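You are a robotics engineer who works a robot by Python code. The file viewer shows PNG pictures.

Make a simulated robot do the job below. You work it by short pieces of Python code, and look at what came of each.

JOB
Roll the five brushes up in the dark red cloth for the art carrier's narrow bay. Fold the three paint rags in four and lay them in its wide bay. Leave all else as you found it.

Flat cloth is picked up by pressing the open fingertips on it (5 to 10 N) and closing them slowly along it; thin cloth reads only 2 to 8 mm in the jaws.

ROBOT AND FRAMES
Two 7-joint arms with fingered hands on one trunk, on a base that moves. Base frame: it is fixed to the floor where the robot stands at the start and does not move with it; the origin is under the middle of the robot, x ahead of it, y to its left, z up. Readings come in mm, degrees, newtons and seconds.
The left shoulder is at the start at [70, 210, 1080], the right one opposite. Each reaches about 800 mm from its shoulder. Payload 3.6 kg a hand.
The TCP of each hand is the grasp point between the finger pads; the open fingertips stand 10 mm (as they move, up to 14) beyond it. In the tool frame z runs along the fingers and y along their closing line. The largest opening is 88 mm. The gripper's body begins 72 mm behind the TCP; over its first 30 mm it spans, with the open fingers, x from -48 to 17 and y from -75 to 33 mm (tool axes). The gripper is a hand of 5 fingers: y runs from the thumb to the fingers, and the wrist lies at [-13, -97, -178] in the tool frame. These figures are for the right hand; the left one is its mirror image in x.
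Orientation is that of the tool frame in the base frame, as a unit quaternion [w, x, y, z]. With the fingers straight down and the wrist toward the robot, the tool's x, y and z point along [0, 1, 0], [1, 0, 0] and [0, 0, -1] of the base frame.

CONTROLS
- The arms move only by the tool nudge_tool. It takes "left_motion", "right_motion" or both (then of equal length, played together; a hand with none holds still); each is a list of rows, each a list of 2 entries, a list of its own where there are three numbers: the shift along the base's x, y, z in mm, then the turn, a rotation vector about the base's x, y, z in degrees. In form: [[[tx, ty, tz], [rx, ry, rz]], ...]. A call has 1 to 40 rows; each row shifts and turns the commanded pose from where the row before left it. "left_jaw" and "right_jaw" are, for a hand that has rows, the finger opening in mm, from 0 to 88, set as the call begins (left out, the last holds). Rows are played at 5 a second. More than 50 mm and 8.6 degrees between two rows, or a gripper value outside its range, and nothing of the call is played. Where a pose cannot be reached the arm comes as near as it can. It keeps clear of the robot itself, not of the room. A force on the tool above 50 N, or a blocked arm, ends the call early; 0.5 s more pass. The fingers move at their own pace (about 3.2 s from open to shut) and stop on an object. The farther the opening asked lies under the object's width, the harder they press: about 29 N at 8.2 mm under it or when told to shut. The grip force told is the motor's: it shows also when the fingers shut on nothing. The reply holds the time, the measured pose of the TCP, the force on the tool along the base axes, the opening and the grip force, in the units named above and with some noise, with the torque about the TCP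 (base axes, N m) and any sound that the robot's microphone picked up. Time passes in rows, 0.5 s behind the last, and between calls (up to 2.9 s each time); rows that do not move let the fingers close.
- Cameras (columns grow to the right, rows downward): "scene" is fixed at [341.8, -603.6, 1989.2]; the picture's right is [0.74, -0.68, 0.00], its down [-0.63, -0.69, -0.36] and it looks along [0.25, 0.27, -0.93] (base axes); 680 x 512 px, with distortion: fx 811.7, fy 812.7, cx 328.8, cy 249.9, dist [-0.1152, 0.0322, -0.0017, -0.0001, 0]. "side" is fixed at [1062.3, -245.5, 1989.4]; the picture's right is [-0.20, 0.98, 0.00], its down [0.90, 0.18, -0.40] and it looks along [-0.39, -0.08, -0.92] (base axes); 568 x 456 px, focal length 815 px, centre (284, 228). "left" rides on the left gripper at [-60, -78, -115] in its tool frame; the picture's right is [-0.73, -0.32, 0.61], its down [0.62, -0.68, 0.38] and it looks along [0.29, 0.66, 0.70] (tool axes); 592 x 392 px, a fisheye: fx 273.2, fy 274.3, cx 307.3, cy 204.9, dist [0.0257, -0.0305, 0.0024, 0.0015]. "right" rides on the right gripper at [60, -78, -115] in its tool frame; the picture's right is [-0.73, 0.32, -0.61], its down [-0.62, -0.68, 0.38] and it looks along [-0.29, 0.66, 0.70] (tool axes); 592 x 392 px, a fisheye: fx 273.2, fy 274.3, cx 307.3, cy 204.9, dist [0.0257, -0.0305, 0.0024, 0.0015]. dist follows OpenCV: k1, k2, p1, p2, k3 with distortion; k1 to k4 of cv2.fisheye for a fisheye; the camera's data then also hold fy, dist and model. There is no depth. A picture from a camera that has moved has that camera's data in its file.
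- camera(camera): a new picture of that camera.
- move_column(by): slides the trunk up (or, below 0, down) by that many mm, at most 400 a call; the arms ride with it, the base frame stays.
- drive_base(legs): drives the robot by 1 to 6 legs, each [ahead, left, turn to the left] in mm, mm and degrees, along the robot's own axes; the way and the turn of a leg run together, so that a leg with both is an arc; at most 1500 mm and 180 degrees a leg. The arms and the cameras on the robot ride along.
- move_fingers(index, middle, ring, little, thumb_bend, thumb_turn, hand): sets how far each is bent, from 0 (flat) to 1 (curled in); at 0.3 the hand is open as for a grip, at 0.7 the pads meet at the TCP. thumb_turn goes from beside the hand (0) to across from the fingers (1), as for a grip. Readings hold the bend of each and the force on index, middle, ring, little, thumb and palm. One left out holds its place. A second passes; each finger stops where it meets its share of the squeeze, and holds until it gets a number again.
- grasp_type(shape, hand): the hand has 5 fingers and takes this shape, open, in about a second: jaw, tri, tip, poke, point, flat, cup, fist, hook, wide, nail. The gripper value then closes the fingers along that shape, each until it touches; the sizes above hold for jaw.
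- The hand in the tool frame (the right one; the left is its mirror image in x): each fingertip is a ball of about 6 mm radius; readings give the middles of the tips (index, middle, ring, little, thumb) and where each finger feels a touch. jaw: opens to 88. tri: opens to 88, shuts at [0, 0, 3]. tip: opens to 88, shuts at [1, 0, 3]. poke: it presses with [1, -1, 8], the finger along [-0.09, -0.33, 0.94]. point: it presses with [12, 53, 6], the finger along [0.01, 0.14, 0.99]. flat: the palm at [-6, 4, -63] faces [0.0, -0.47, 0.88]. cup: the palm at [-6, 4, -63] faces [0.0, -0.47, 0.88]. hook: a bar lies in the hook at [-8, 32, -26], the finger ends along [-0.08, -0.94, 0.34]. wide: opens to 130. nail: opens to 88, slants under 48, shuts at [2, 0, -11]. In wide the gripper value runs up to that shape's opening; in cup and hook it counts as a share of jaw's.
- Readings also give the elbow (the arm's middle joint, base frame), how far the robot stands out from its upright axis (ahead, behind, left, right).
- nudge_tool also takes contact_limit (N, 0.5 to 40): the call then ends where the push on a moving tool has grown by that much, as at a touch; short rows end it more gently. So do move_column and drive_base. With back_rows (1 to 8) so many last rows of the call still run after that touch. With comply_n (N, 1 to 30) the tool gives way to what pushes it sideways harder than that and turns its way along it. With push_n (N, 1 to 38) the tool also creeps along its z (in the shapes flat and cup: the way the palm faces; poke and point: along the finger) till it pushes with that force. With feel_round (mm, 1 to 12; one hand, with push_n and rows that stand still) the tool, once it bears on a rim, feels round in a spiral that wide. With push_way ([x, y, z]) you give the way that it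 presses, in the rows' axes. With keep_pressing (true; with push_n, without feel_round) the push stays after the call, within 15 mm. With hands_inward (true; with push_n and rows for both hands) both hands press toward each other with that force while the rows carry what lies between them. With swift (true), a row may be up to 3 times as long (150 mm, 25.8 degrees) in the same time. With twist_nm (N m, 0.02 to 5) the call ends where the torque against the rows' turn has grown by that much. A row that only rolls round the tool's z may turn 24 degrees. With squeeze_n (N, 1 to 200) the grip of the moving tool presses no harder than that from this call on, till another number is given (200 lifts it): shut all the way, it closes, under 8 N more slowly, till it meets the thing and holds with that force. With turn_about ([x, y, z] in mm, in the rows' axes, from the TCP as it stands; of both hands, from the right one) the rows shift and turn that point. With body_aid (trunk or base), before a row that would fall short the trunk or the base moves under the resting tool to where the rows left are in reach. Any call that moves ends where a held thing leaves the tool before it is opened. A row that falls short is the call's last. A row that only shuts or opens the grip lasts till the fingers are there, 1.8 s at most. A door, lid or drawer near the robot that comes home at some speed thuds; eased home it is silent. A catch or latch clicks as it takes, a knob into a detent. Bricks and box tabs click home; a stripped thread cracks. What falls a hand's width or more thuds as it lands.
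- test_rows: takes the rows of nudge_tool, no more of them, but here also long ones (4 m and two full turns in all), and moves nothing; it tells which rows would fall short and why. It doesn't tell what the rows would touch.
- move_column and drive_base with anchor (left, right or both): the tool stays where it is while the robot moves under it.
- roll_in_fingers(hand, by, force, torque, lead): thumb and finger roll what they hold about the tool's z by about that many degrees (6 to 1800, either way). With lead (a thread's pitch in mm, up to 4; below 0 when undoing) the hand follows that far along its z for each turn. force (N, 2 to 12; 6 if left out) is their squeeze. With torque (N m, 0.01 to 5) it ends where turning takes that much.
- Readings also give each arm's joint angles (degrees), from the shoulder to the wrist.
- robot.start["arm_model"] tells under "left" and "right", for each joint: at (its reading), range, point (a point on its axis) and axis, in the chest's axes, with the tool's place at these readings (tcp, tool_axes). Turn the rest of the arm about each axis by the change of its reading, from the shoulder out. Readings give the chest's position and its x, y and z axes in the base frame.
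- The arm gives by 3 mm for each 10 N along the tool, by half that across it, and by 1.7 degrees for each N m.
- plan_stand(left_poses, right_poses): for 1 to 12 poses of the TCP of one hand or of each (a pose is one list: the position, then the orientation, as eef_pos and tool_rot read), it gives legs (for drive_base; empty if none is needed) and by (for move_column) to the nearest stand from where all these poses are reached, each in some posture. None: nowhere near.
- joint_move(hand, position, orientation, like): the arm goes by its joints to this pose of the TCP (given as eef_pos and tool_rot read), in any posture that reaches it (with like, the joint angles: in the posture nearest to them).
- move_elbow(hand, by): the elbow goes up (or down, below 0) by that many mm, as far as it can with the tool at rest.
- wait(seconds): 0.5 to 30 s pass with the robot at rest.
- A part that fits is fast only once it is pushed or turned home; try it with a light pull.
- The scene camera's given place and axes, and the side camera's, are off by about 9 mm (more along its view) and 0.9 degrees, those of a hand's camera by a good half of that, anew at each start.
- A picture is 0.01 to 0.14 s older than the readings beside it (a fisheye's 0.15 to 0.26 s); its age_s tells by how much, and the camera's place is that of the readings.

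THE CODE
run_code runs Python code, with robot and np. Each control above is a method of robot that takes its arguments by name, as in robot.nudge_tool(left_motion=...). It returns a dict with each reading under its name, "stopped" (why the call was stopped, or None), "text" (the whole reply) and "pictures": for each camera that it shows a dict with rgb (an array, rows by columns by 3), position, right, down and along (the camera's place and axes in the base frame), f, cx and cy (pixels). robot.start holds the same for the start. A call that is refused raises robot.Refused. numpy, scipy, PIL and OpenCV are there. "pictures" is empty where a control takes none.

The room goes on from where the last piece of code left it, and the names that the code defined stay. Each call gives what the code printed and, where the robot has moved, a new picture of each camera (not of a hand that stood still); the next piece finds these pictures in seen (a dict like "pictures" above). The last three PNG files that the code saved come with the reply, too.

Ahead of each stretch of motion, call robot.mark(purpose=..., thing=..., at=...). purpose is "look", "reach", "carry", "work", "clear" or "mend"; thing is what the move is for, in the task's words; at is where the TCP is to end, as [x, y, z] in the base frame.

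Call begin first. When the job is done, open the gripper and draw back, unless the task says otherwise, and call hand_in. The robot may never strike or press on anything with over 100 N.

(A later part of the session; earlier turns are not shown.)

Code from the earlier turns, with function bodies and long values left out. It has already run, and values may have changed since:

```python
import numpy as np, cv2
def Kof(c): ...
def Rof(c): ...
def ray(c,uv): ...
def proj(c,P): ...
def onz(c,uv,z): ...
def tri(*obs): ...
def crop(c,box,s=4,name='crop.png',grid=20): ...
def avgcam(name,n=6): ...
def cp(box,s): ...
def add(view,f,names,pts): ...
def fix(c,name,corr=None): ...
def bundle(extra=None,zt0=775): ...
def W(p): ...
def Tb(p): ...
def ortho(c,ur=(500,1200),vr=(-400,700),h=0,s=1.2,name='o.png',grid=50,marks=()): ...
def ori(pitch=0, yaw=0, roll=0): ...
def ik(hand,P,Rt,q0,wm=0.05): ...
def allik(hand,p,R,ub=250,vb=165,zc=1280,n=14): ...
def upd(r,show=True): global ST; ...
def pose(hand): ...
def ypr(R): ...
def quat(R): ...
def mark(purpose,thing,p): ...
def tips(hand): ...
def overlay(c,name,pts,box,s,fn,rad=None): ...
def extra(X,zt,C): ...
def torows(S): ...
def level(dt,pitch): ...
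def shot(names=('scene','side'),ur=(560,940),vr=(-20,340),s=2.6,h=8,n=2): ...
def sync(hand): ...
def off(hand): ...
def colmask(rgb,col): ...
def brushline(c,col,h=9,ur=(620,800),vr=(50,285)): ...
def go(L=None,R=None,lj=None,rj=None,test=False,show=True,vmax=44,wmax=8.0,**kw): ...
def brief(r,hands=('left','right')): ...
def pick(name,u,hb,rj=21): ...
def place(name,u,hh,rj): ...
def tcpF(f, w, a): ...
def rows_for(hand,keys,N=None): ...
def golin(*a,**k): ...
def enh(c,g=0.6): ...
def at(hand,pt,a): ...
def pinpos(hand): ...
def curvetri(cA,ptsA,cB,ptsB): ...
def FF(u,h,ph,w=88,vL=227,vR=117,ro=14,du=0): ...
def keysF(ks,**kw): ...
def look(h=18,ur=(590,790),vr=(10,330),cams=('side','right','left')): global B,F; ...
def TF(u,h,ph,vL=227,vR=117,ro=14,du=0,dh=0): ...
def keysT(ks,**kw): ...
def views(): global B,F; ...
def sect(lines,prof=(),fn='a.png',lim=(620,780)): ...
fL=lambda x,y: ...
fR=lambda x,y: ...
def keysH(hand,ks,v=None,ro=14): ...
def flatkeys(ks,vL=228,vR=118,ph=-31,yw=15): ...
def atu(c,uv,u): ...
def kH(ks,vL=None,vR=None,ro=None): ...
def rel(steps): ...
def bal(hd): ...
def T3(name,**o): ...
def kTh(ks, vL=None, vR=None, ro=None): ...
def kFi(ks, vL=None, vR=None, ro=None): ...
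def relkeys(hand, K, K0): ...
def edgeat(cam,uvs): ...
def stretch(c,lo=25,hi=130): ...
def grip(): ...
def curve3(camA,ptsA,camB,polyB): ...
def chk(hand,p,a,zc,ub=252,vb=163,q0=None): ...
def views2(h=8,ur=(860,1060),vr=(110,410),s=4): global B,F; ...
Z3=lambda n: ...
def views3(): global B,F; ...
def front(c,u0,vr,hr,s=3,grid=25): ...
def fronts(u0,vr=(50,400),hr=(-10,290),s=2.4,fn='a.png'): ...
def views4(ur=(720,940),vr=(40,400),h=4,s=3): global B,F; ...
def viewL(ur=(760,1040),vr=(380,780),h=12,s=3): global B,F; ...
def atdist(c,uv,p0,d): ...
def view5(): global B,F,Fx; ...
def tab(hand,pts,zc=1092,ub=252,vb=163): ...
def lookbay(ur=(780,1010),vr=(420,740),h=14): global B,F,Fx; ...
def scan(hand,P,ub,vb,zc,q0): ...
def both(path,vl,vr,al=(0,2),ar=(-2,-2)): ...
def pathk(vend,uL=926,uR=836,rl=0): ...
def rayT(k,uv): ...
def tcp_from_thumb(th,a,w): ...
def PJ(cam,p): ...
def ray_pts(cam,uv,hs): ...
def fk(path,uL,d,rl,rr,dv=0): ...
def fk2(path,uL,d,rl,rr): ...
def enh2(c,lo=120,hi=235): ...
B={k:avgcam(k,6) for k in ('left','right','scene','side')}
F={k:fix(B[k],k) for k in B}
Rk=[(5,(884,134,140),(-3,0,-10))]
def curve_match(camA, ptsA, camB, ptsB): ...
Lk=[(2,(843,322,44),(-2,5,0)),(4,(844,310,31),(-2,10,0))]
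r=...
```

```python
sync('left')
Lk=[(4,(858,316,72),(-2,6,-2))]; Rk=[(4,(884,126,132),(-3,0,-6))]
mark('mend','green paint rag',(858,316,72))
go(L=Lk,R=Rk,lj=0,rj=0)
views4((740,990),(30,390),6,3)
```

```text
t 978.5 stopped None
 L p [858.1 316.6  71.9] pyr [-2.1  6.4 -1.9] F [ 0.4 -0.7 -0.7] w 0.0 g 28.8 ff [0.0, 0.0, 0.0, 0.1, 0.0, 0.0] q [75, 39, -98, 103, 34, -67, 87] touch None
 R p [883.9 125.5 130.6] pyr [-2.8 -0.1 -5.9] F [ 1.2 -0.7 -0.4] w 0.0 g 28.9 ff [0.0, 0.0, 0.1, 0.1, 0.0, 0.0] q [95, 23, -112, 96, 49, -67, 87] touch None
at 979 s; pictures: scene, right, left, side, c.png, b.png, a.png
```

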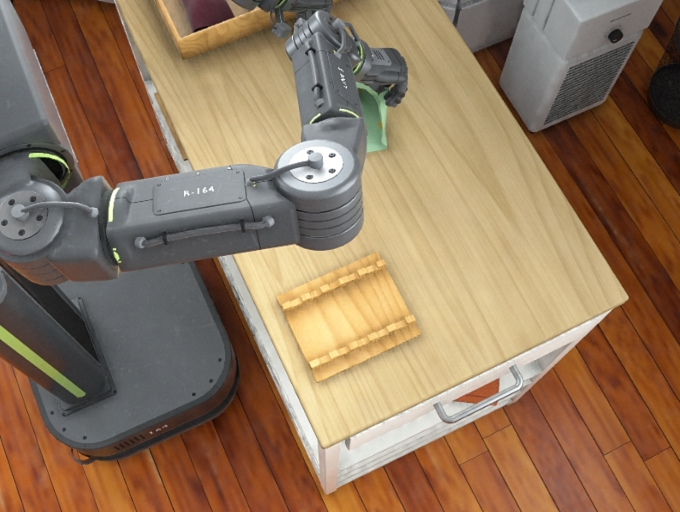

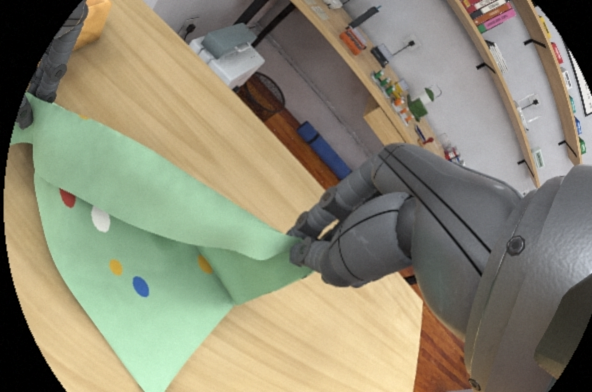

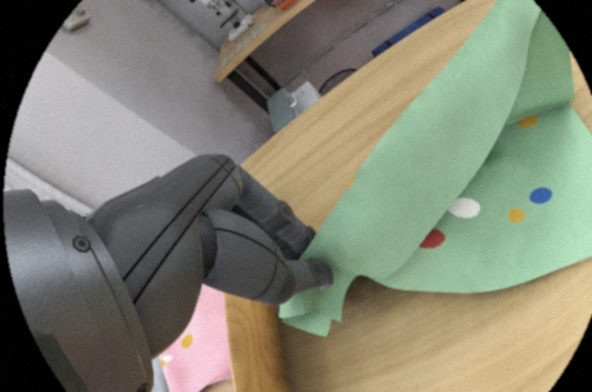

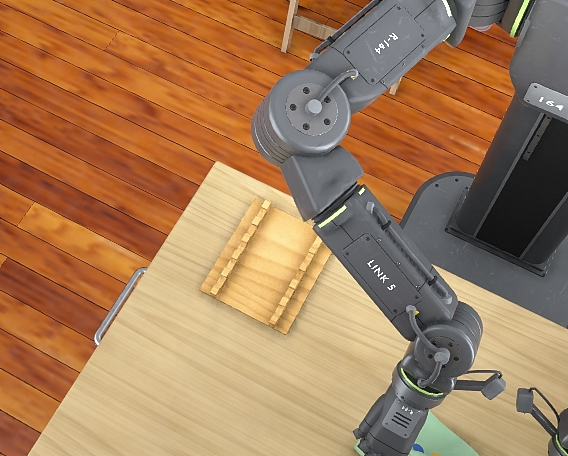

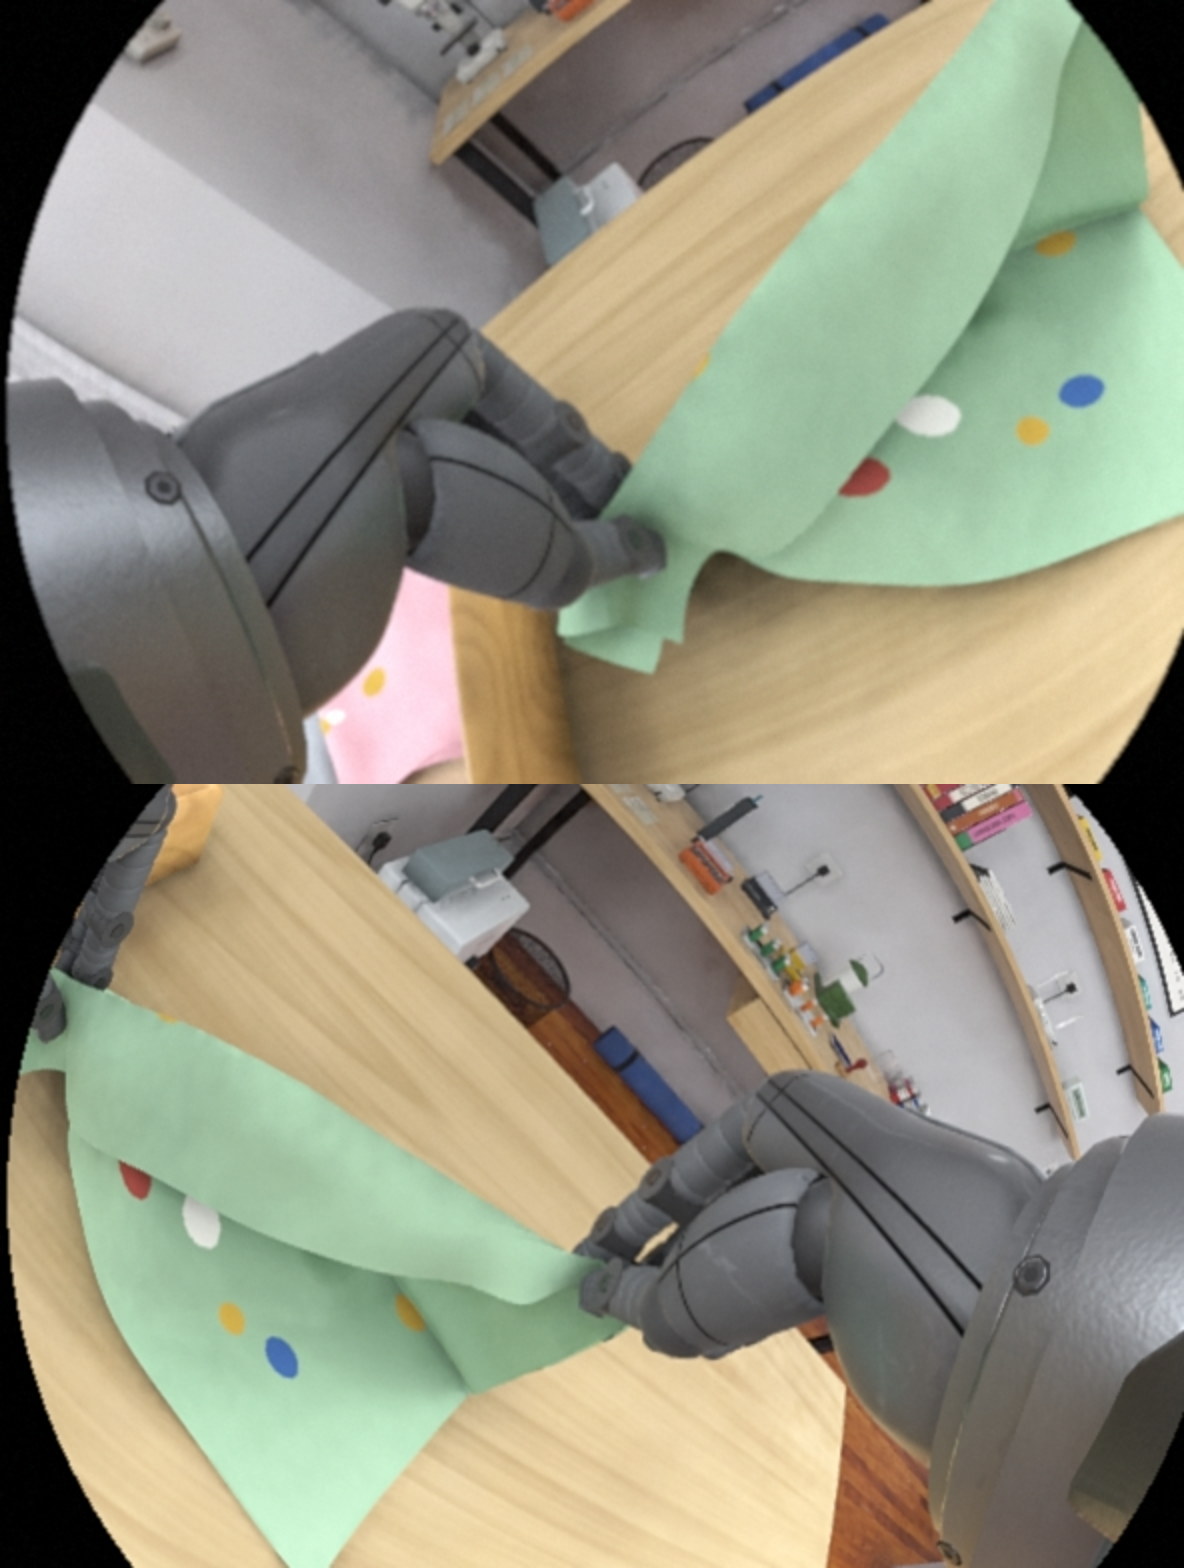

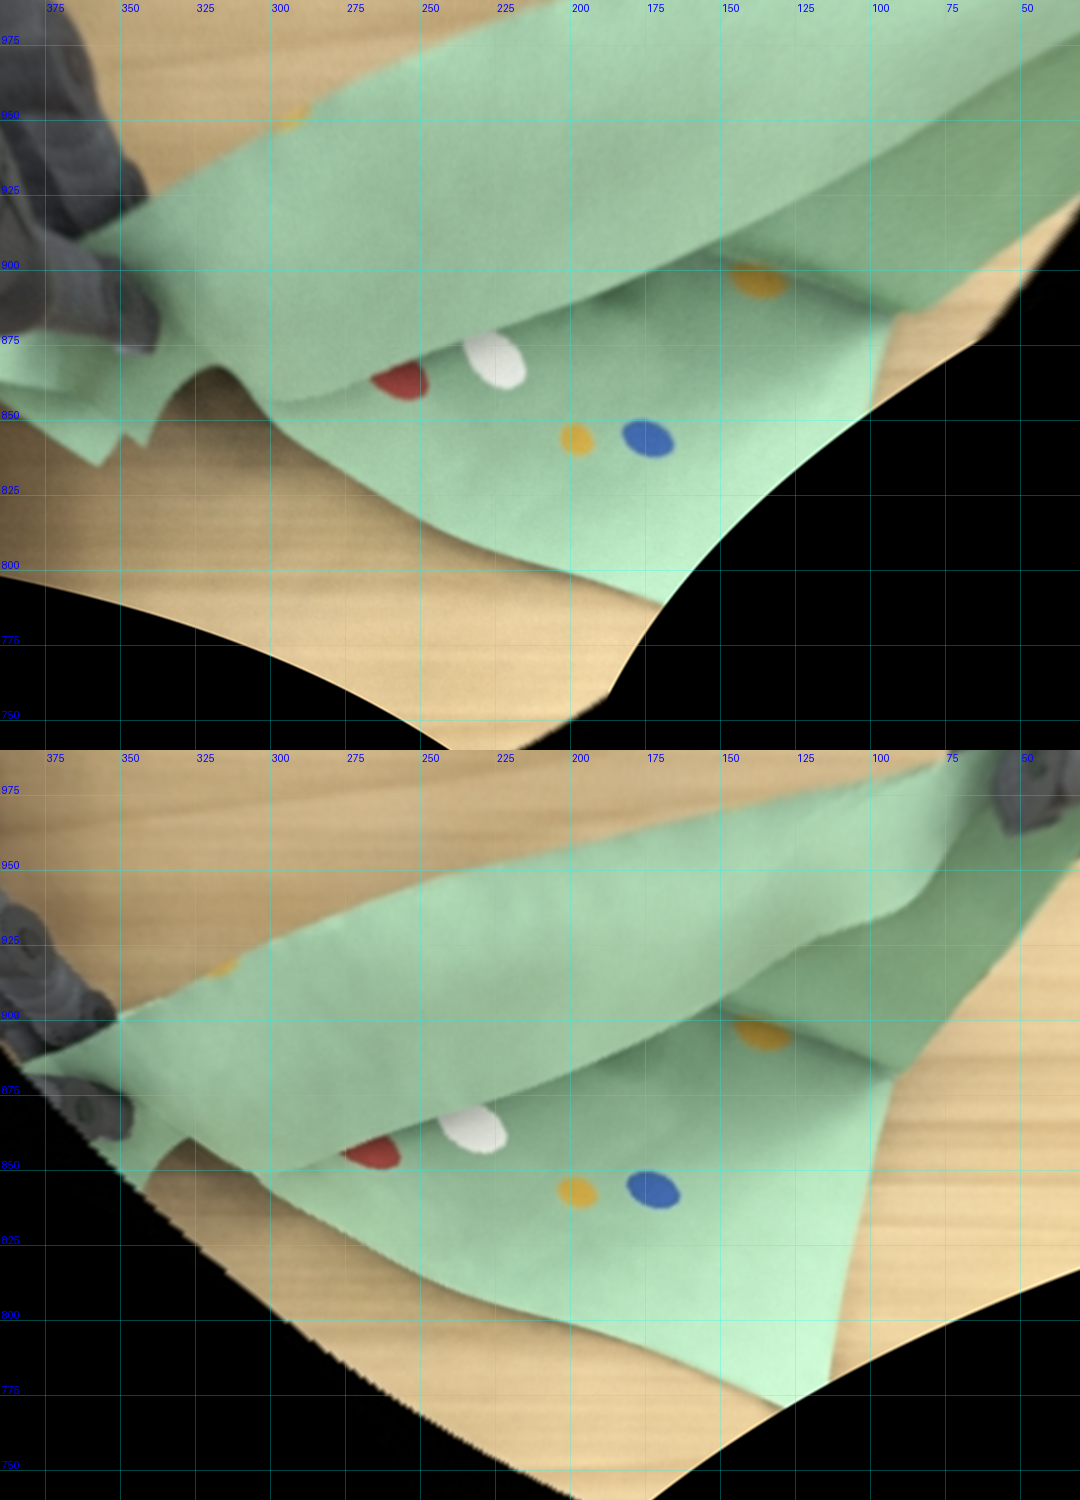

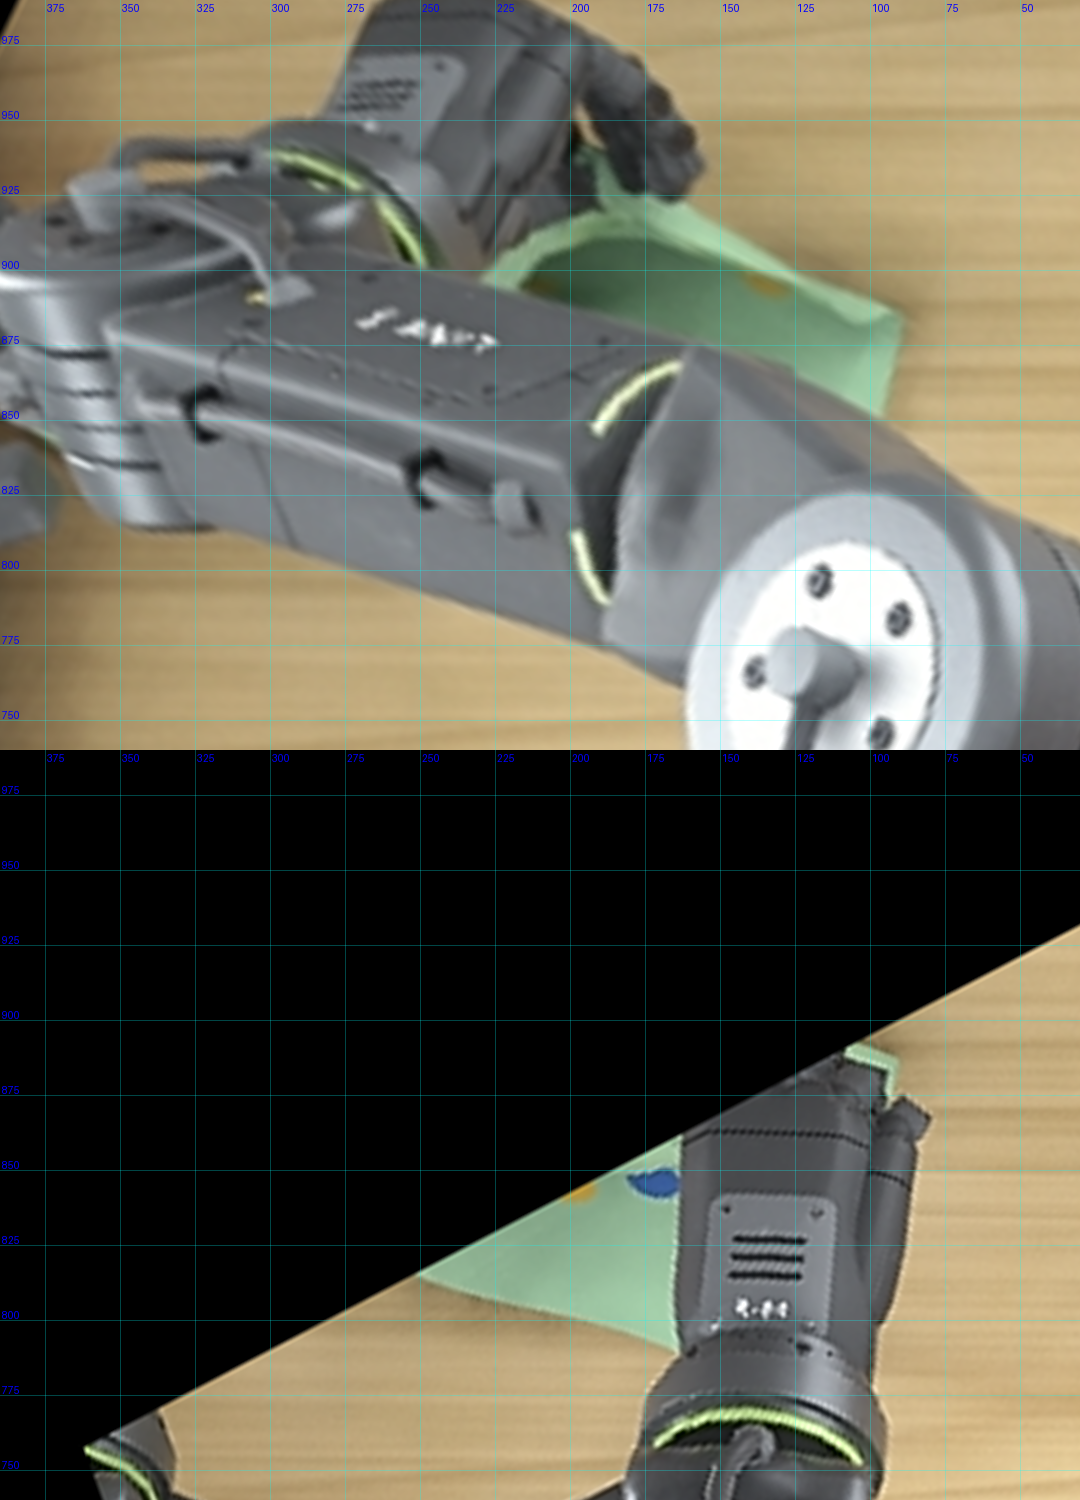

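```python
Lk=[(3,(856,320,72),(-2,6,-2)),(8,(852,314,76),(-2,6,-6))]; Rk=[(3,(884,126,134),(-3,0,-7)),(8,(892,132,168),(-3,0,-14))]
r=go(L=Lk,R=Rk,test=True)
if 'every row' in r['text']:
    mark('mend','green paint rag',(852,314,76))
    go(L=Lk,R=Rk,lj=44,rj=0)
    views4((740,990),(30,390),6,3)
```

```text
8 every row is in reach
left fingertips at the last pose, as now bent (base frame): [[908.0, 41.0, 869.0], [911.0, 56.0, 867.0], [911.0, 69.0, 869.0], [914.0, 83.0, 878.0], [897.0, 47.0, 869.0]]
right fingertips at the last pose, as now bent (base frame): [[897.0, -137.0, 957.0], [889.0, -151.0, 964.0], [882.0, -161.0, 969.0], [880.0, -170.0, 981.0], [889.0, -140.0, 962.0]]
t 980.6 stopped None
 L p [852.3 314.4  75.9] pyr [-2.1  6.4 -6.2] F [1.4 0.2 0.7] w 43.7 g 0.1 ff [0.1, 0.0, 0.1, 0.0, 0.1, 0.0] q [74, 42, -97, 106, 33, -64, 89] touch None
 R p [891.7 131.3 166.9] pyr [ -2.7   0.  -13.8] F [ 1.2 -0.9 -1.5] w 0.0 g 28.9 ff [0.1, 0.0, 0.1, 0.0, 0.0, 0.1] q [102, 17, -116, 92, 57, -72, 82] touch None
at 981 s; pictures: scene, right, left, side, c.png, b.png, a.png
```

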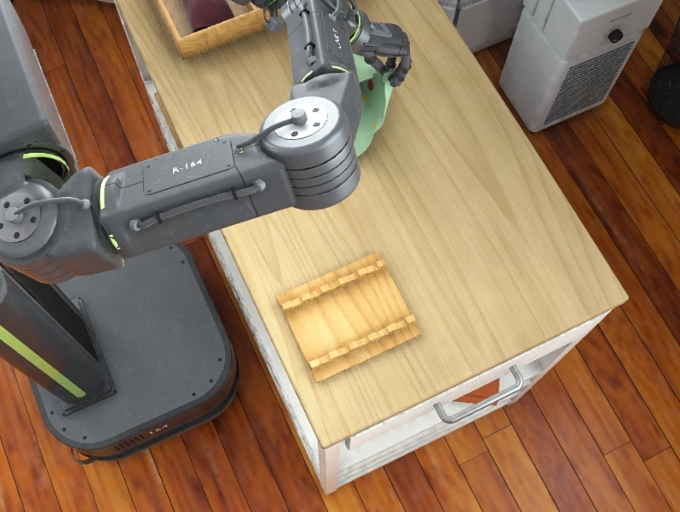

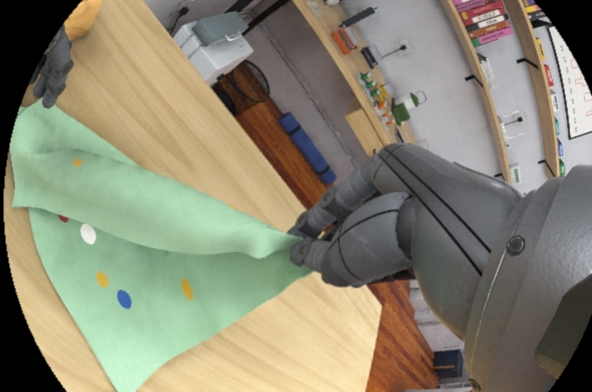

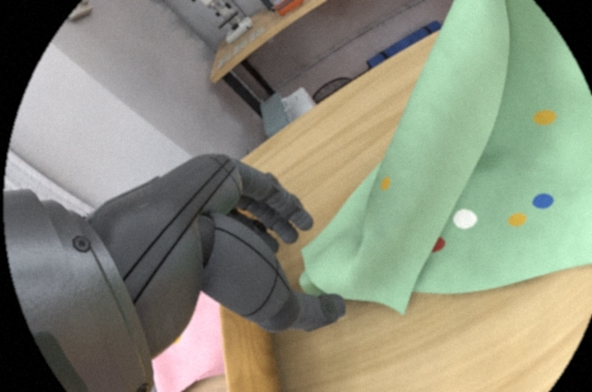

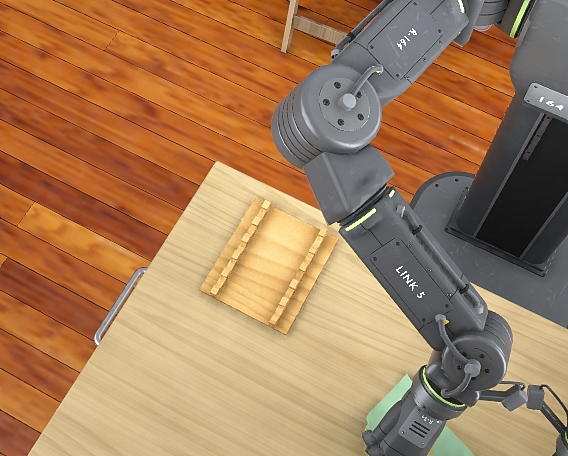

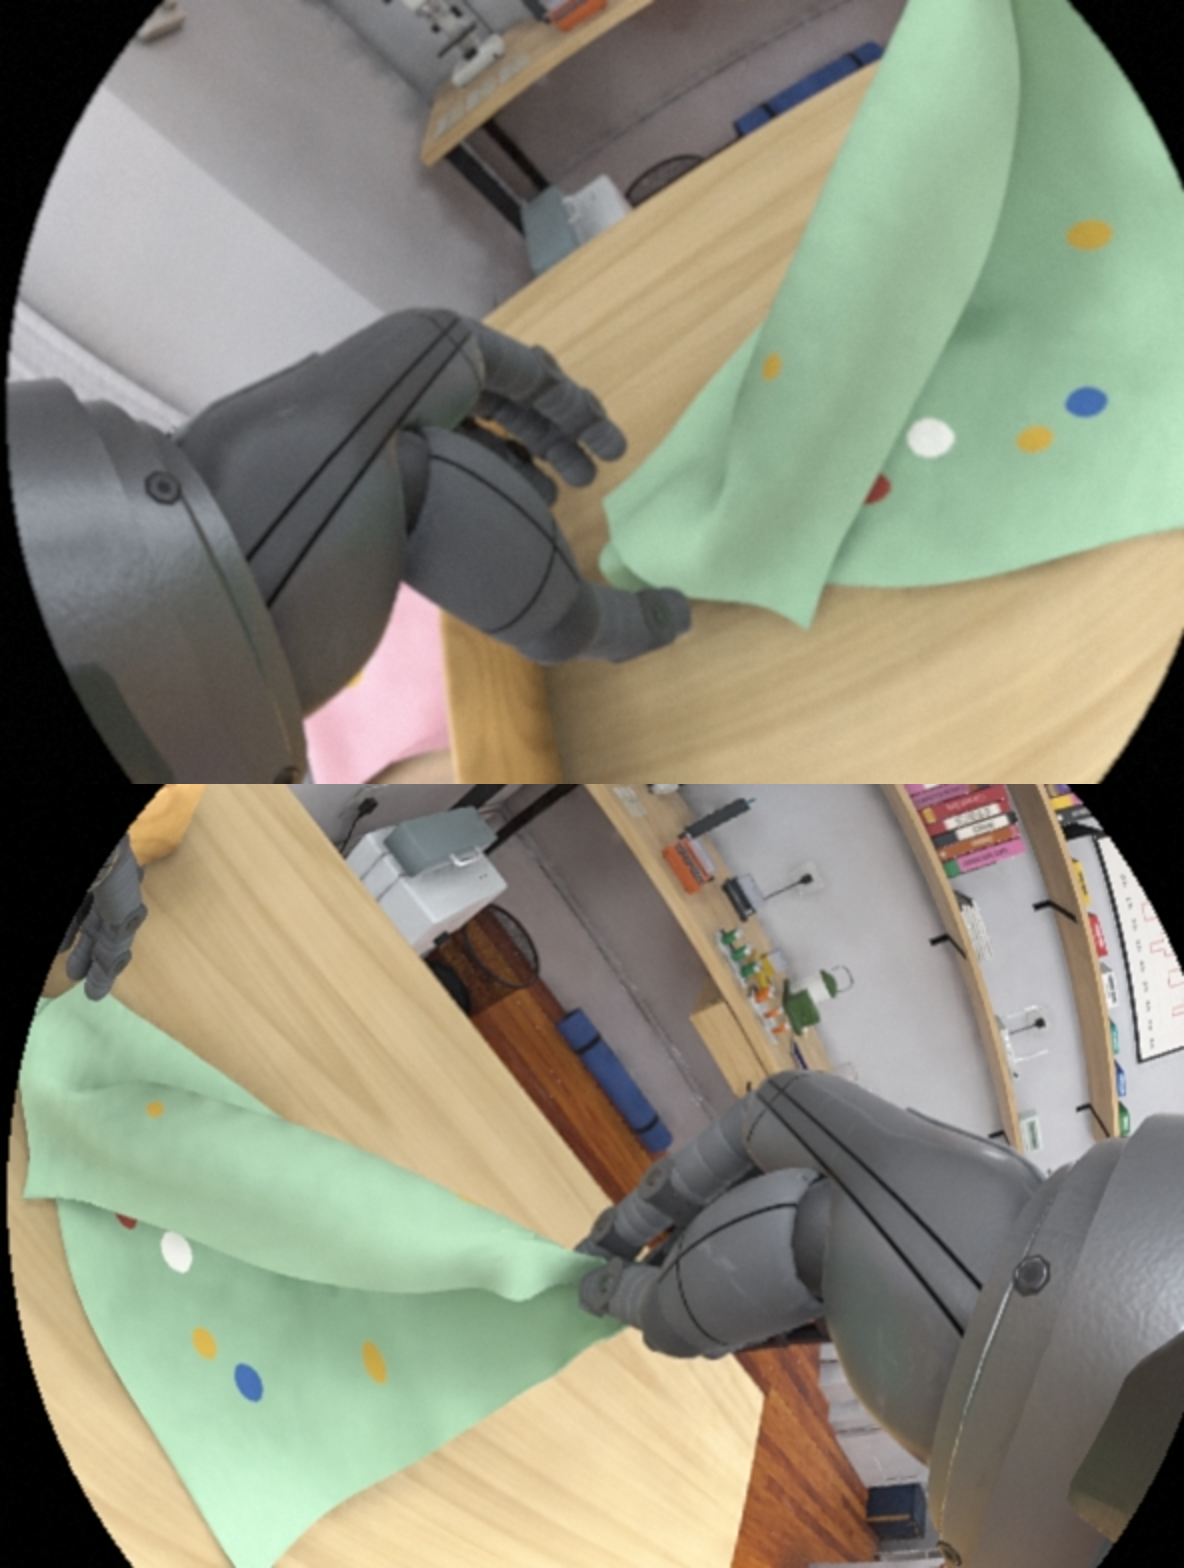

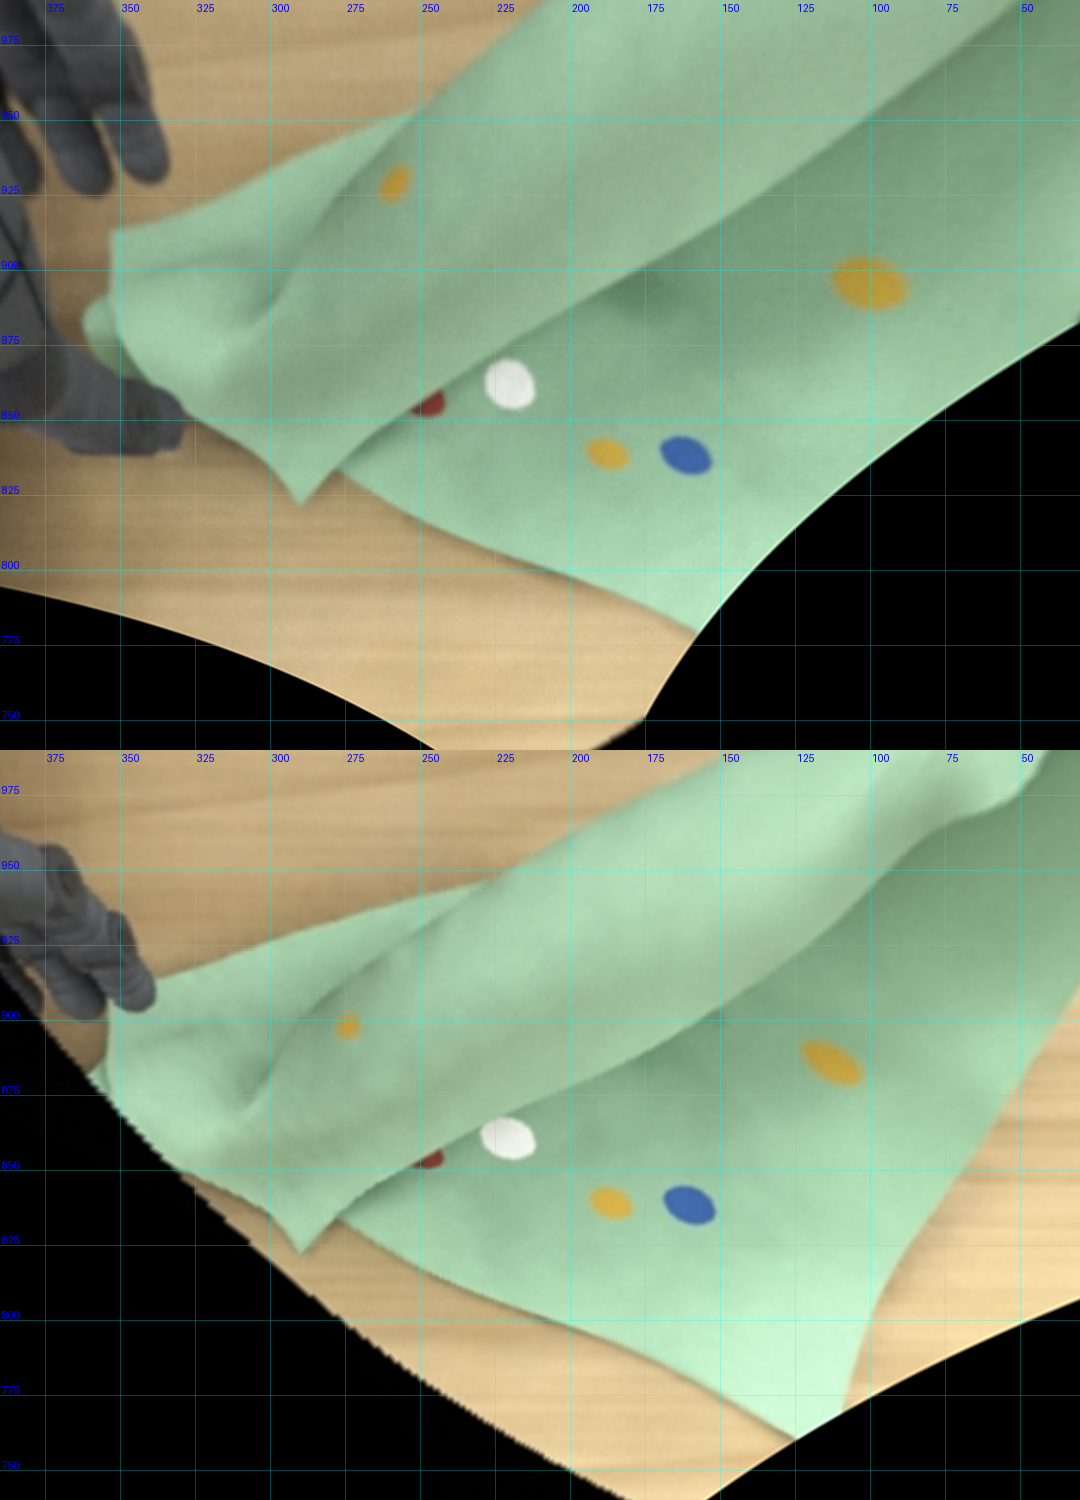

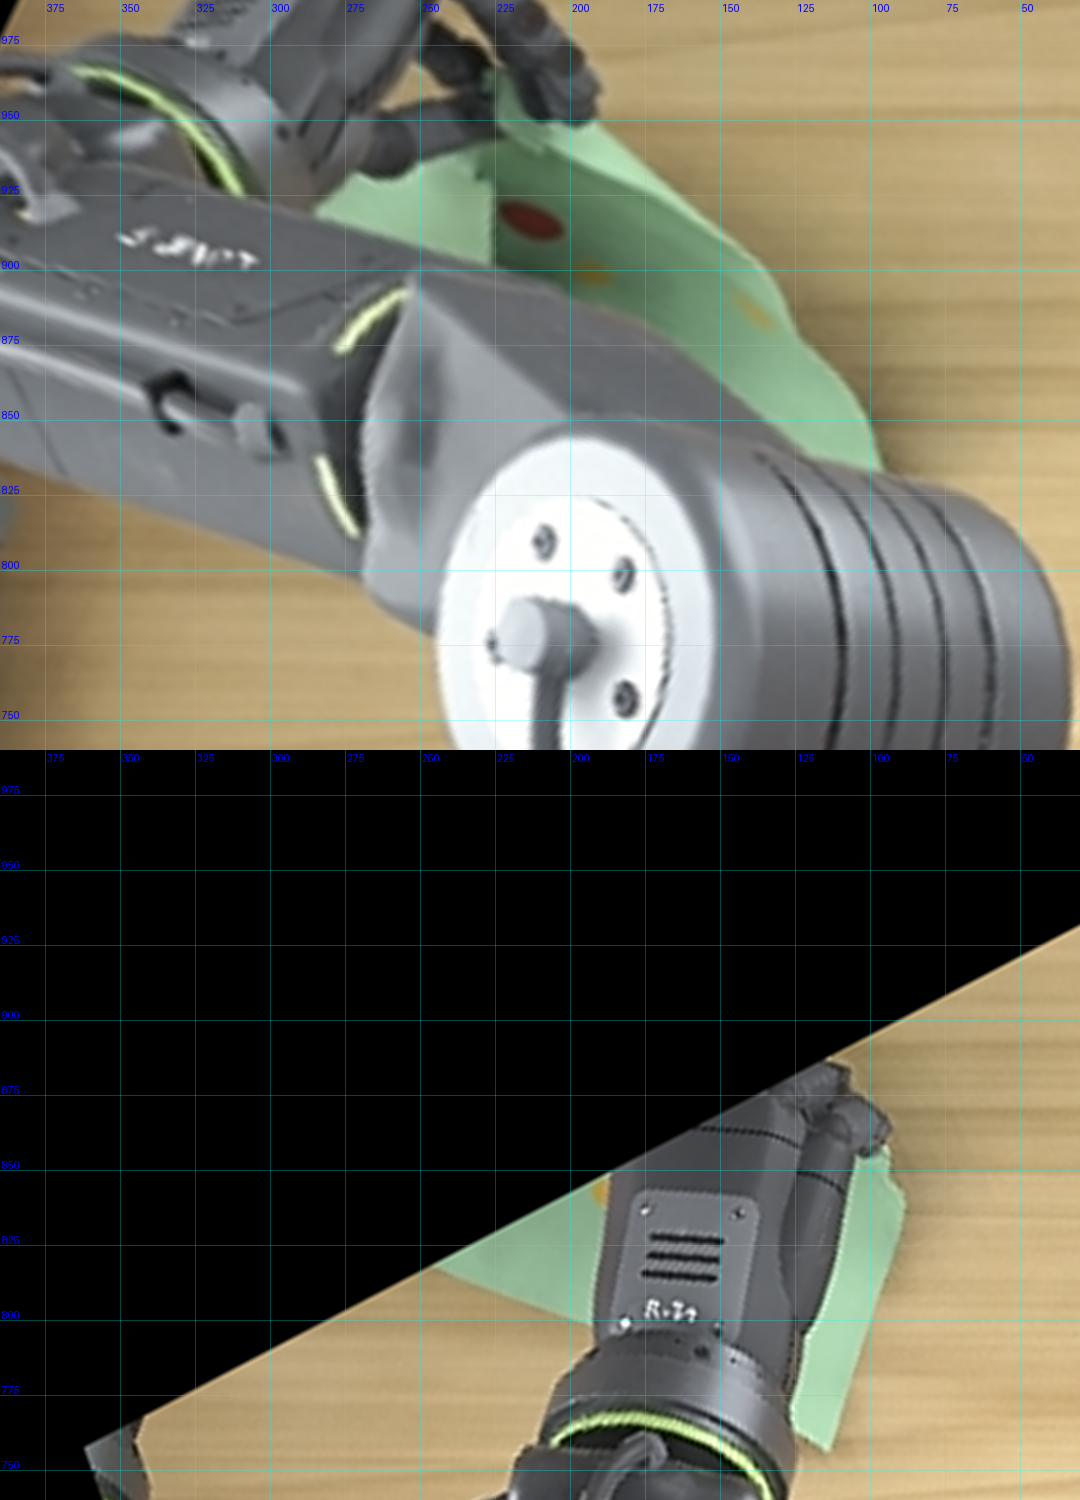

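```python
Fx=F
T3('yellow on crest',left=(385.7,183.5),right=(77.3,162.5))
T3('corner',left=(403.7,313.5),right=(12.5,206))
T3('lump',left=(303,250),right=(42,101))
print('edge')
curve_match('left',[(415,288),(432,248),(452,208),(475,165),(495,115)],'right',[(12.5,206),(29,207),(60,217),(100,234),(140,249),(180,255),(225,252)]);
print('crest')
curve_match('left',[(362,235),(372,190),(382,160),(395,120)],'right',[(35,154),(60,150),(100,158),(140,167),(180,183)]);
crop(enh2(B['left'],110,245),(280,60,520,330),5,'a.png',20)
crop(enh2(B['right'],110,245),(0,70,240,280),5,'b.png',20)
```

```text
yellow on crest [870.5 258.2  76.6] [0.2, 0.2]
corner [821.2 291.2   0.3] [0.2, 0.2]
lump [894.9 341.1  26.5] [0.9, 0.9]
edge
(415, 288) [833. 276.   7.] 0.4
(432, 248) [838. 253.  43.] 0.1
(452, 208) [842. 234.  67.] 0.0
(475, 165) [846. 216.  84.] 0.0
(495, 115) [850. 197. 102.] 0.2
crest
(362, 235) [862. 286.  57.] 0.0
(372, 190) [871. 267.  77.] 0.1
(382, 160) [876. 253.  88.] 0.0
(395, 120) [879. 237. 105.] 0.0
at 981 s; pictures: a.png, b.png
```

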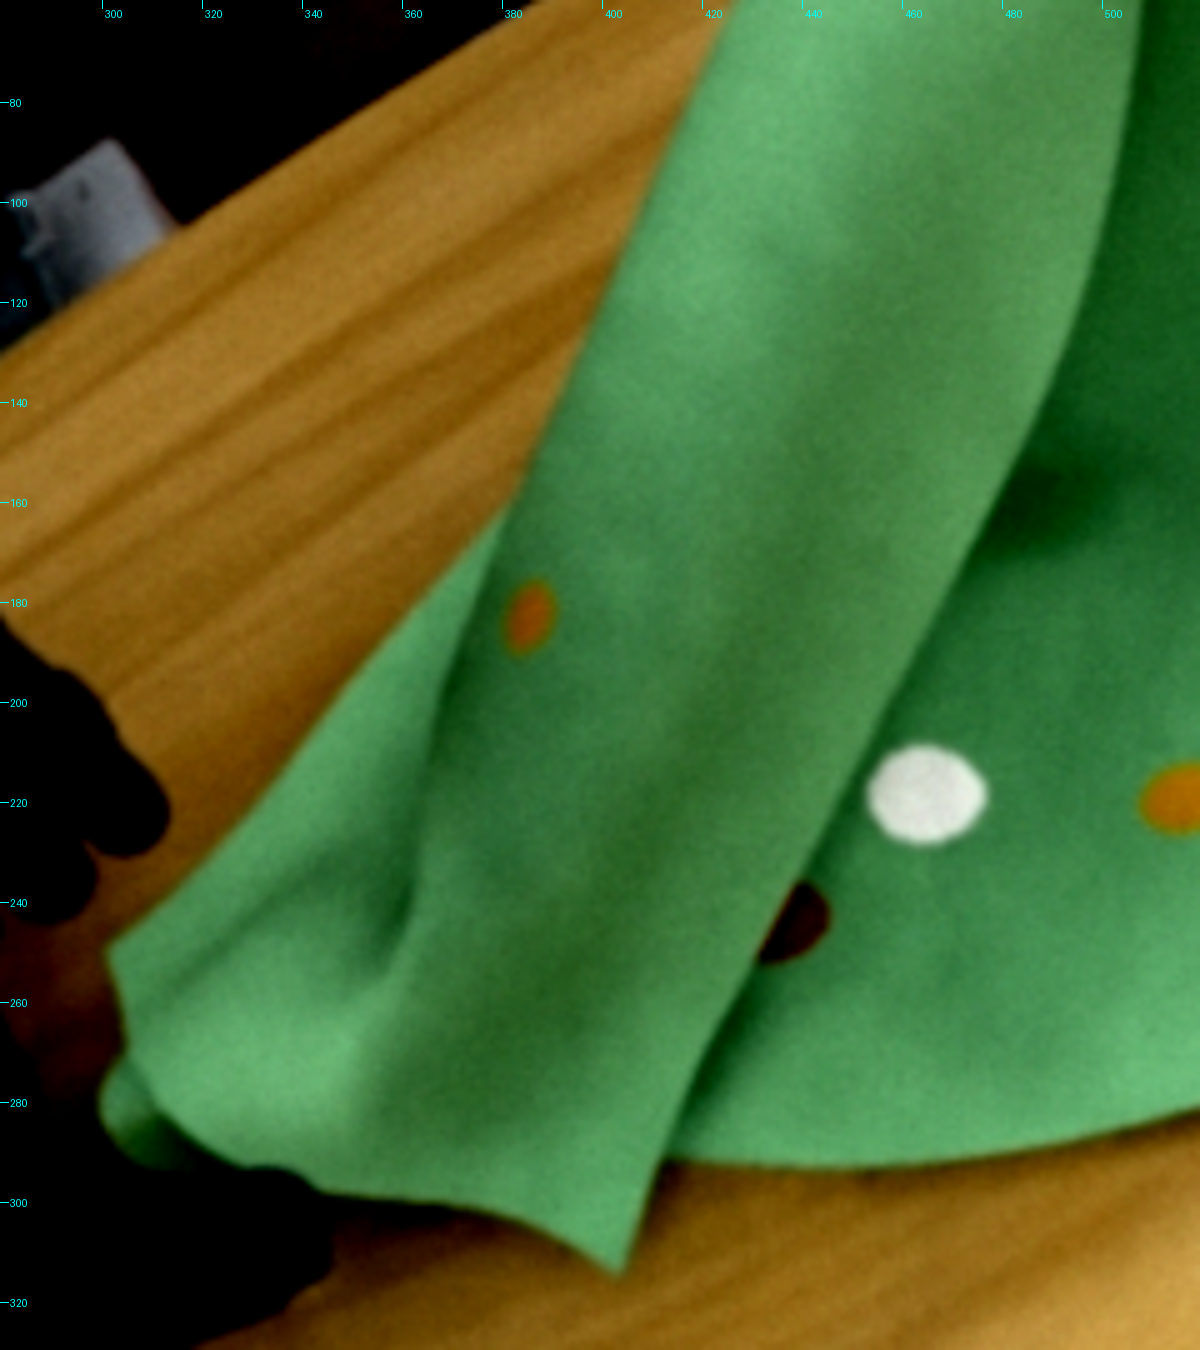

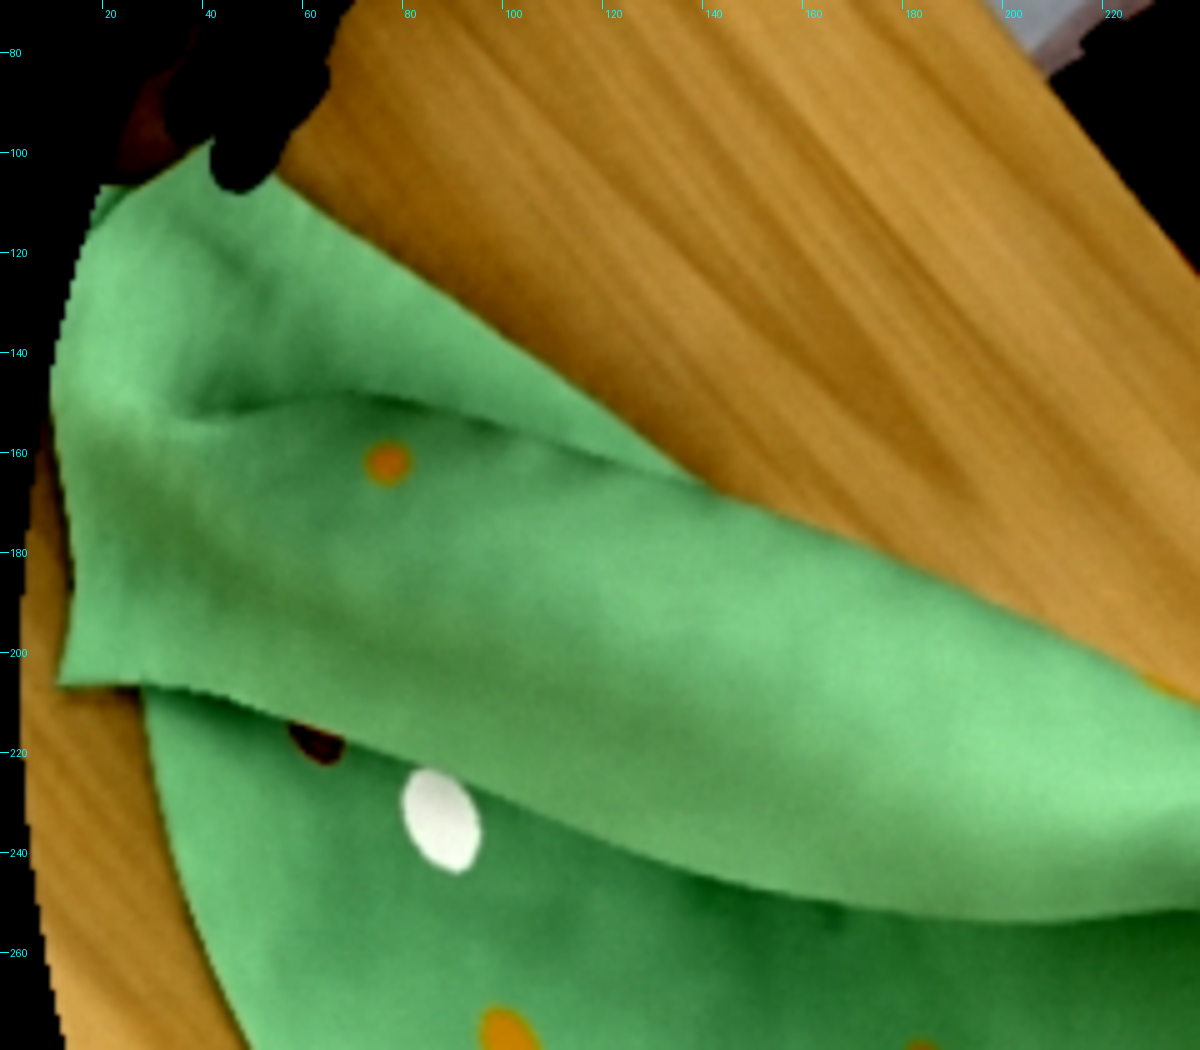

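```python
Lk=[(2,(857,295,66),(-2,6,-9)),(5,(861,278,53),(-2,6,-12))]
r=go(L=Lk,test=True)
if 'every row' in r['text']:
    mark('reach','green paint rag',(861,278,53))
    go(L=Lk,lj=44)
    r=robot.nudge_tool(left_motion=Z3(9),left_jaw=0); upd(r)
    Lk=[(4,(876,300,104),(-2,3,-6))]; Rk=[(4,(896,118,146),(-3,0,-7))]
    r=go(L=Lk,R=Rk,test=True)
    if 'every row' in r['text']:
        mark('work','green paint rag',(876,300,104))
        go(L=Lk,R=Rk,lj=0,rj=0)
    views4((740,990),(30,390),6,3)
```

```text
5 every row is in reach
left fingertips at the last pose, as now bent (base frame): [[932.0, -1.0, 848.0], [934.0, 12.0, 845.0], [937.0, 26.0, 845.0], [942.0, 40.0, 853.0], [877.0, 15.0, 846.0]]
t 982.2 stopped None
 L p [861.1 278.3  53.1] pyr [ -2.    6.3 -11.8] F [ 0.3 -0.5  0.5] w 43.7 g 0.1 ff [0.0, 0.0, 0.1, 0.1, 0.0, 0.0] q [71, 37, -96, 100, 30, -58, 93] touch None
t 986.2 stopped None
 L p [861.1 278.6  53.1] pyr [ -2.    6.2 -11.9] F [ 0.2 -0.7  0.6] w 0.0 g 28.4 ff [0.0, 0.1, 0.1, 0.0, 0.1, 0.1] q [71, 37, -96, 100, 30, -58, 93] touch None
 R p [891.7 131.3 166.9] pyr [ -2.7   0.  -13.8] F [ 1.5 -1.  -1.5] w 0.0 g 28.8 ff [0.0, 0.0, 0.1, 0.0, 0.0, 0.1] q [102, 17, -116, 92, 57, -72, 82] touch None
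4 every row is in reach
left fingertips at the last pose, as now bent (base frame): [[928.0, 19.0, 897.0], [931.0, 35.0, 894.0], [931.0, 48.0, 897.0], [935.0, 61.0, 906.0], [918.0, 28.0, 896.0]]
right fingertips at the last pose, as now bent (base frame): [[897.0, -151.0, 936.0], [888.0, -166.0, 940.0], [882.0, -176.0, 944.0], [879.0, -186.0, 955.0], [889.0, -154.0, 940.0]]
t 987.6 stopped None
 L p [876.3 300.2 104.2] pyr [-2.1  3.3 -6.2] F [ 0.2 -0.8 -0.5] w 0.0 g 28.6 ff [0.1, 0.0, 0.1, 0.1, 0.1, 0.0] q [78, 39, -95, 102, 39, -63, 82] touch None
 R p [895.7 117.2 145. ] pyr [-3.1 -0.  -7.1] F [ 0.7 -0.2 -0.2] w 0.0 g 28.7 ff [0.0, 0.0, 0.0, 0.0, 0.0, 0.0] q [98, 22, -115, 94, 52, -65, 85] touch None
at 988 s; pictures: scene, right, left, side, c.png, b.png, a.png
```

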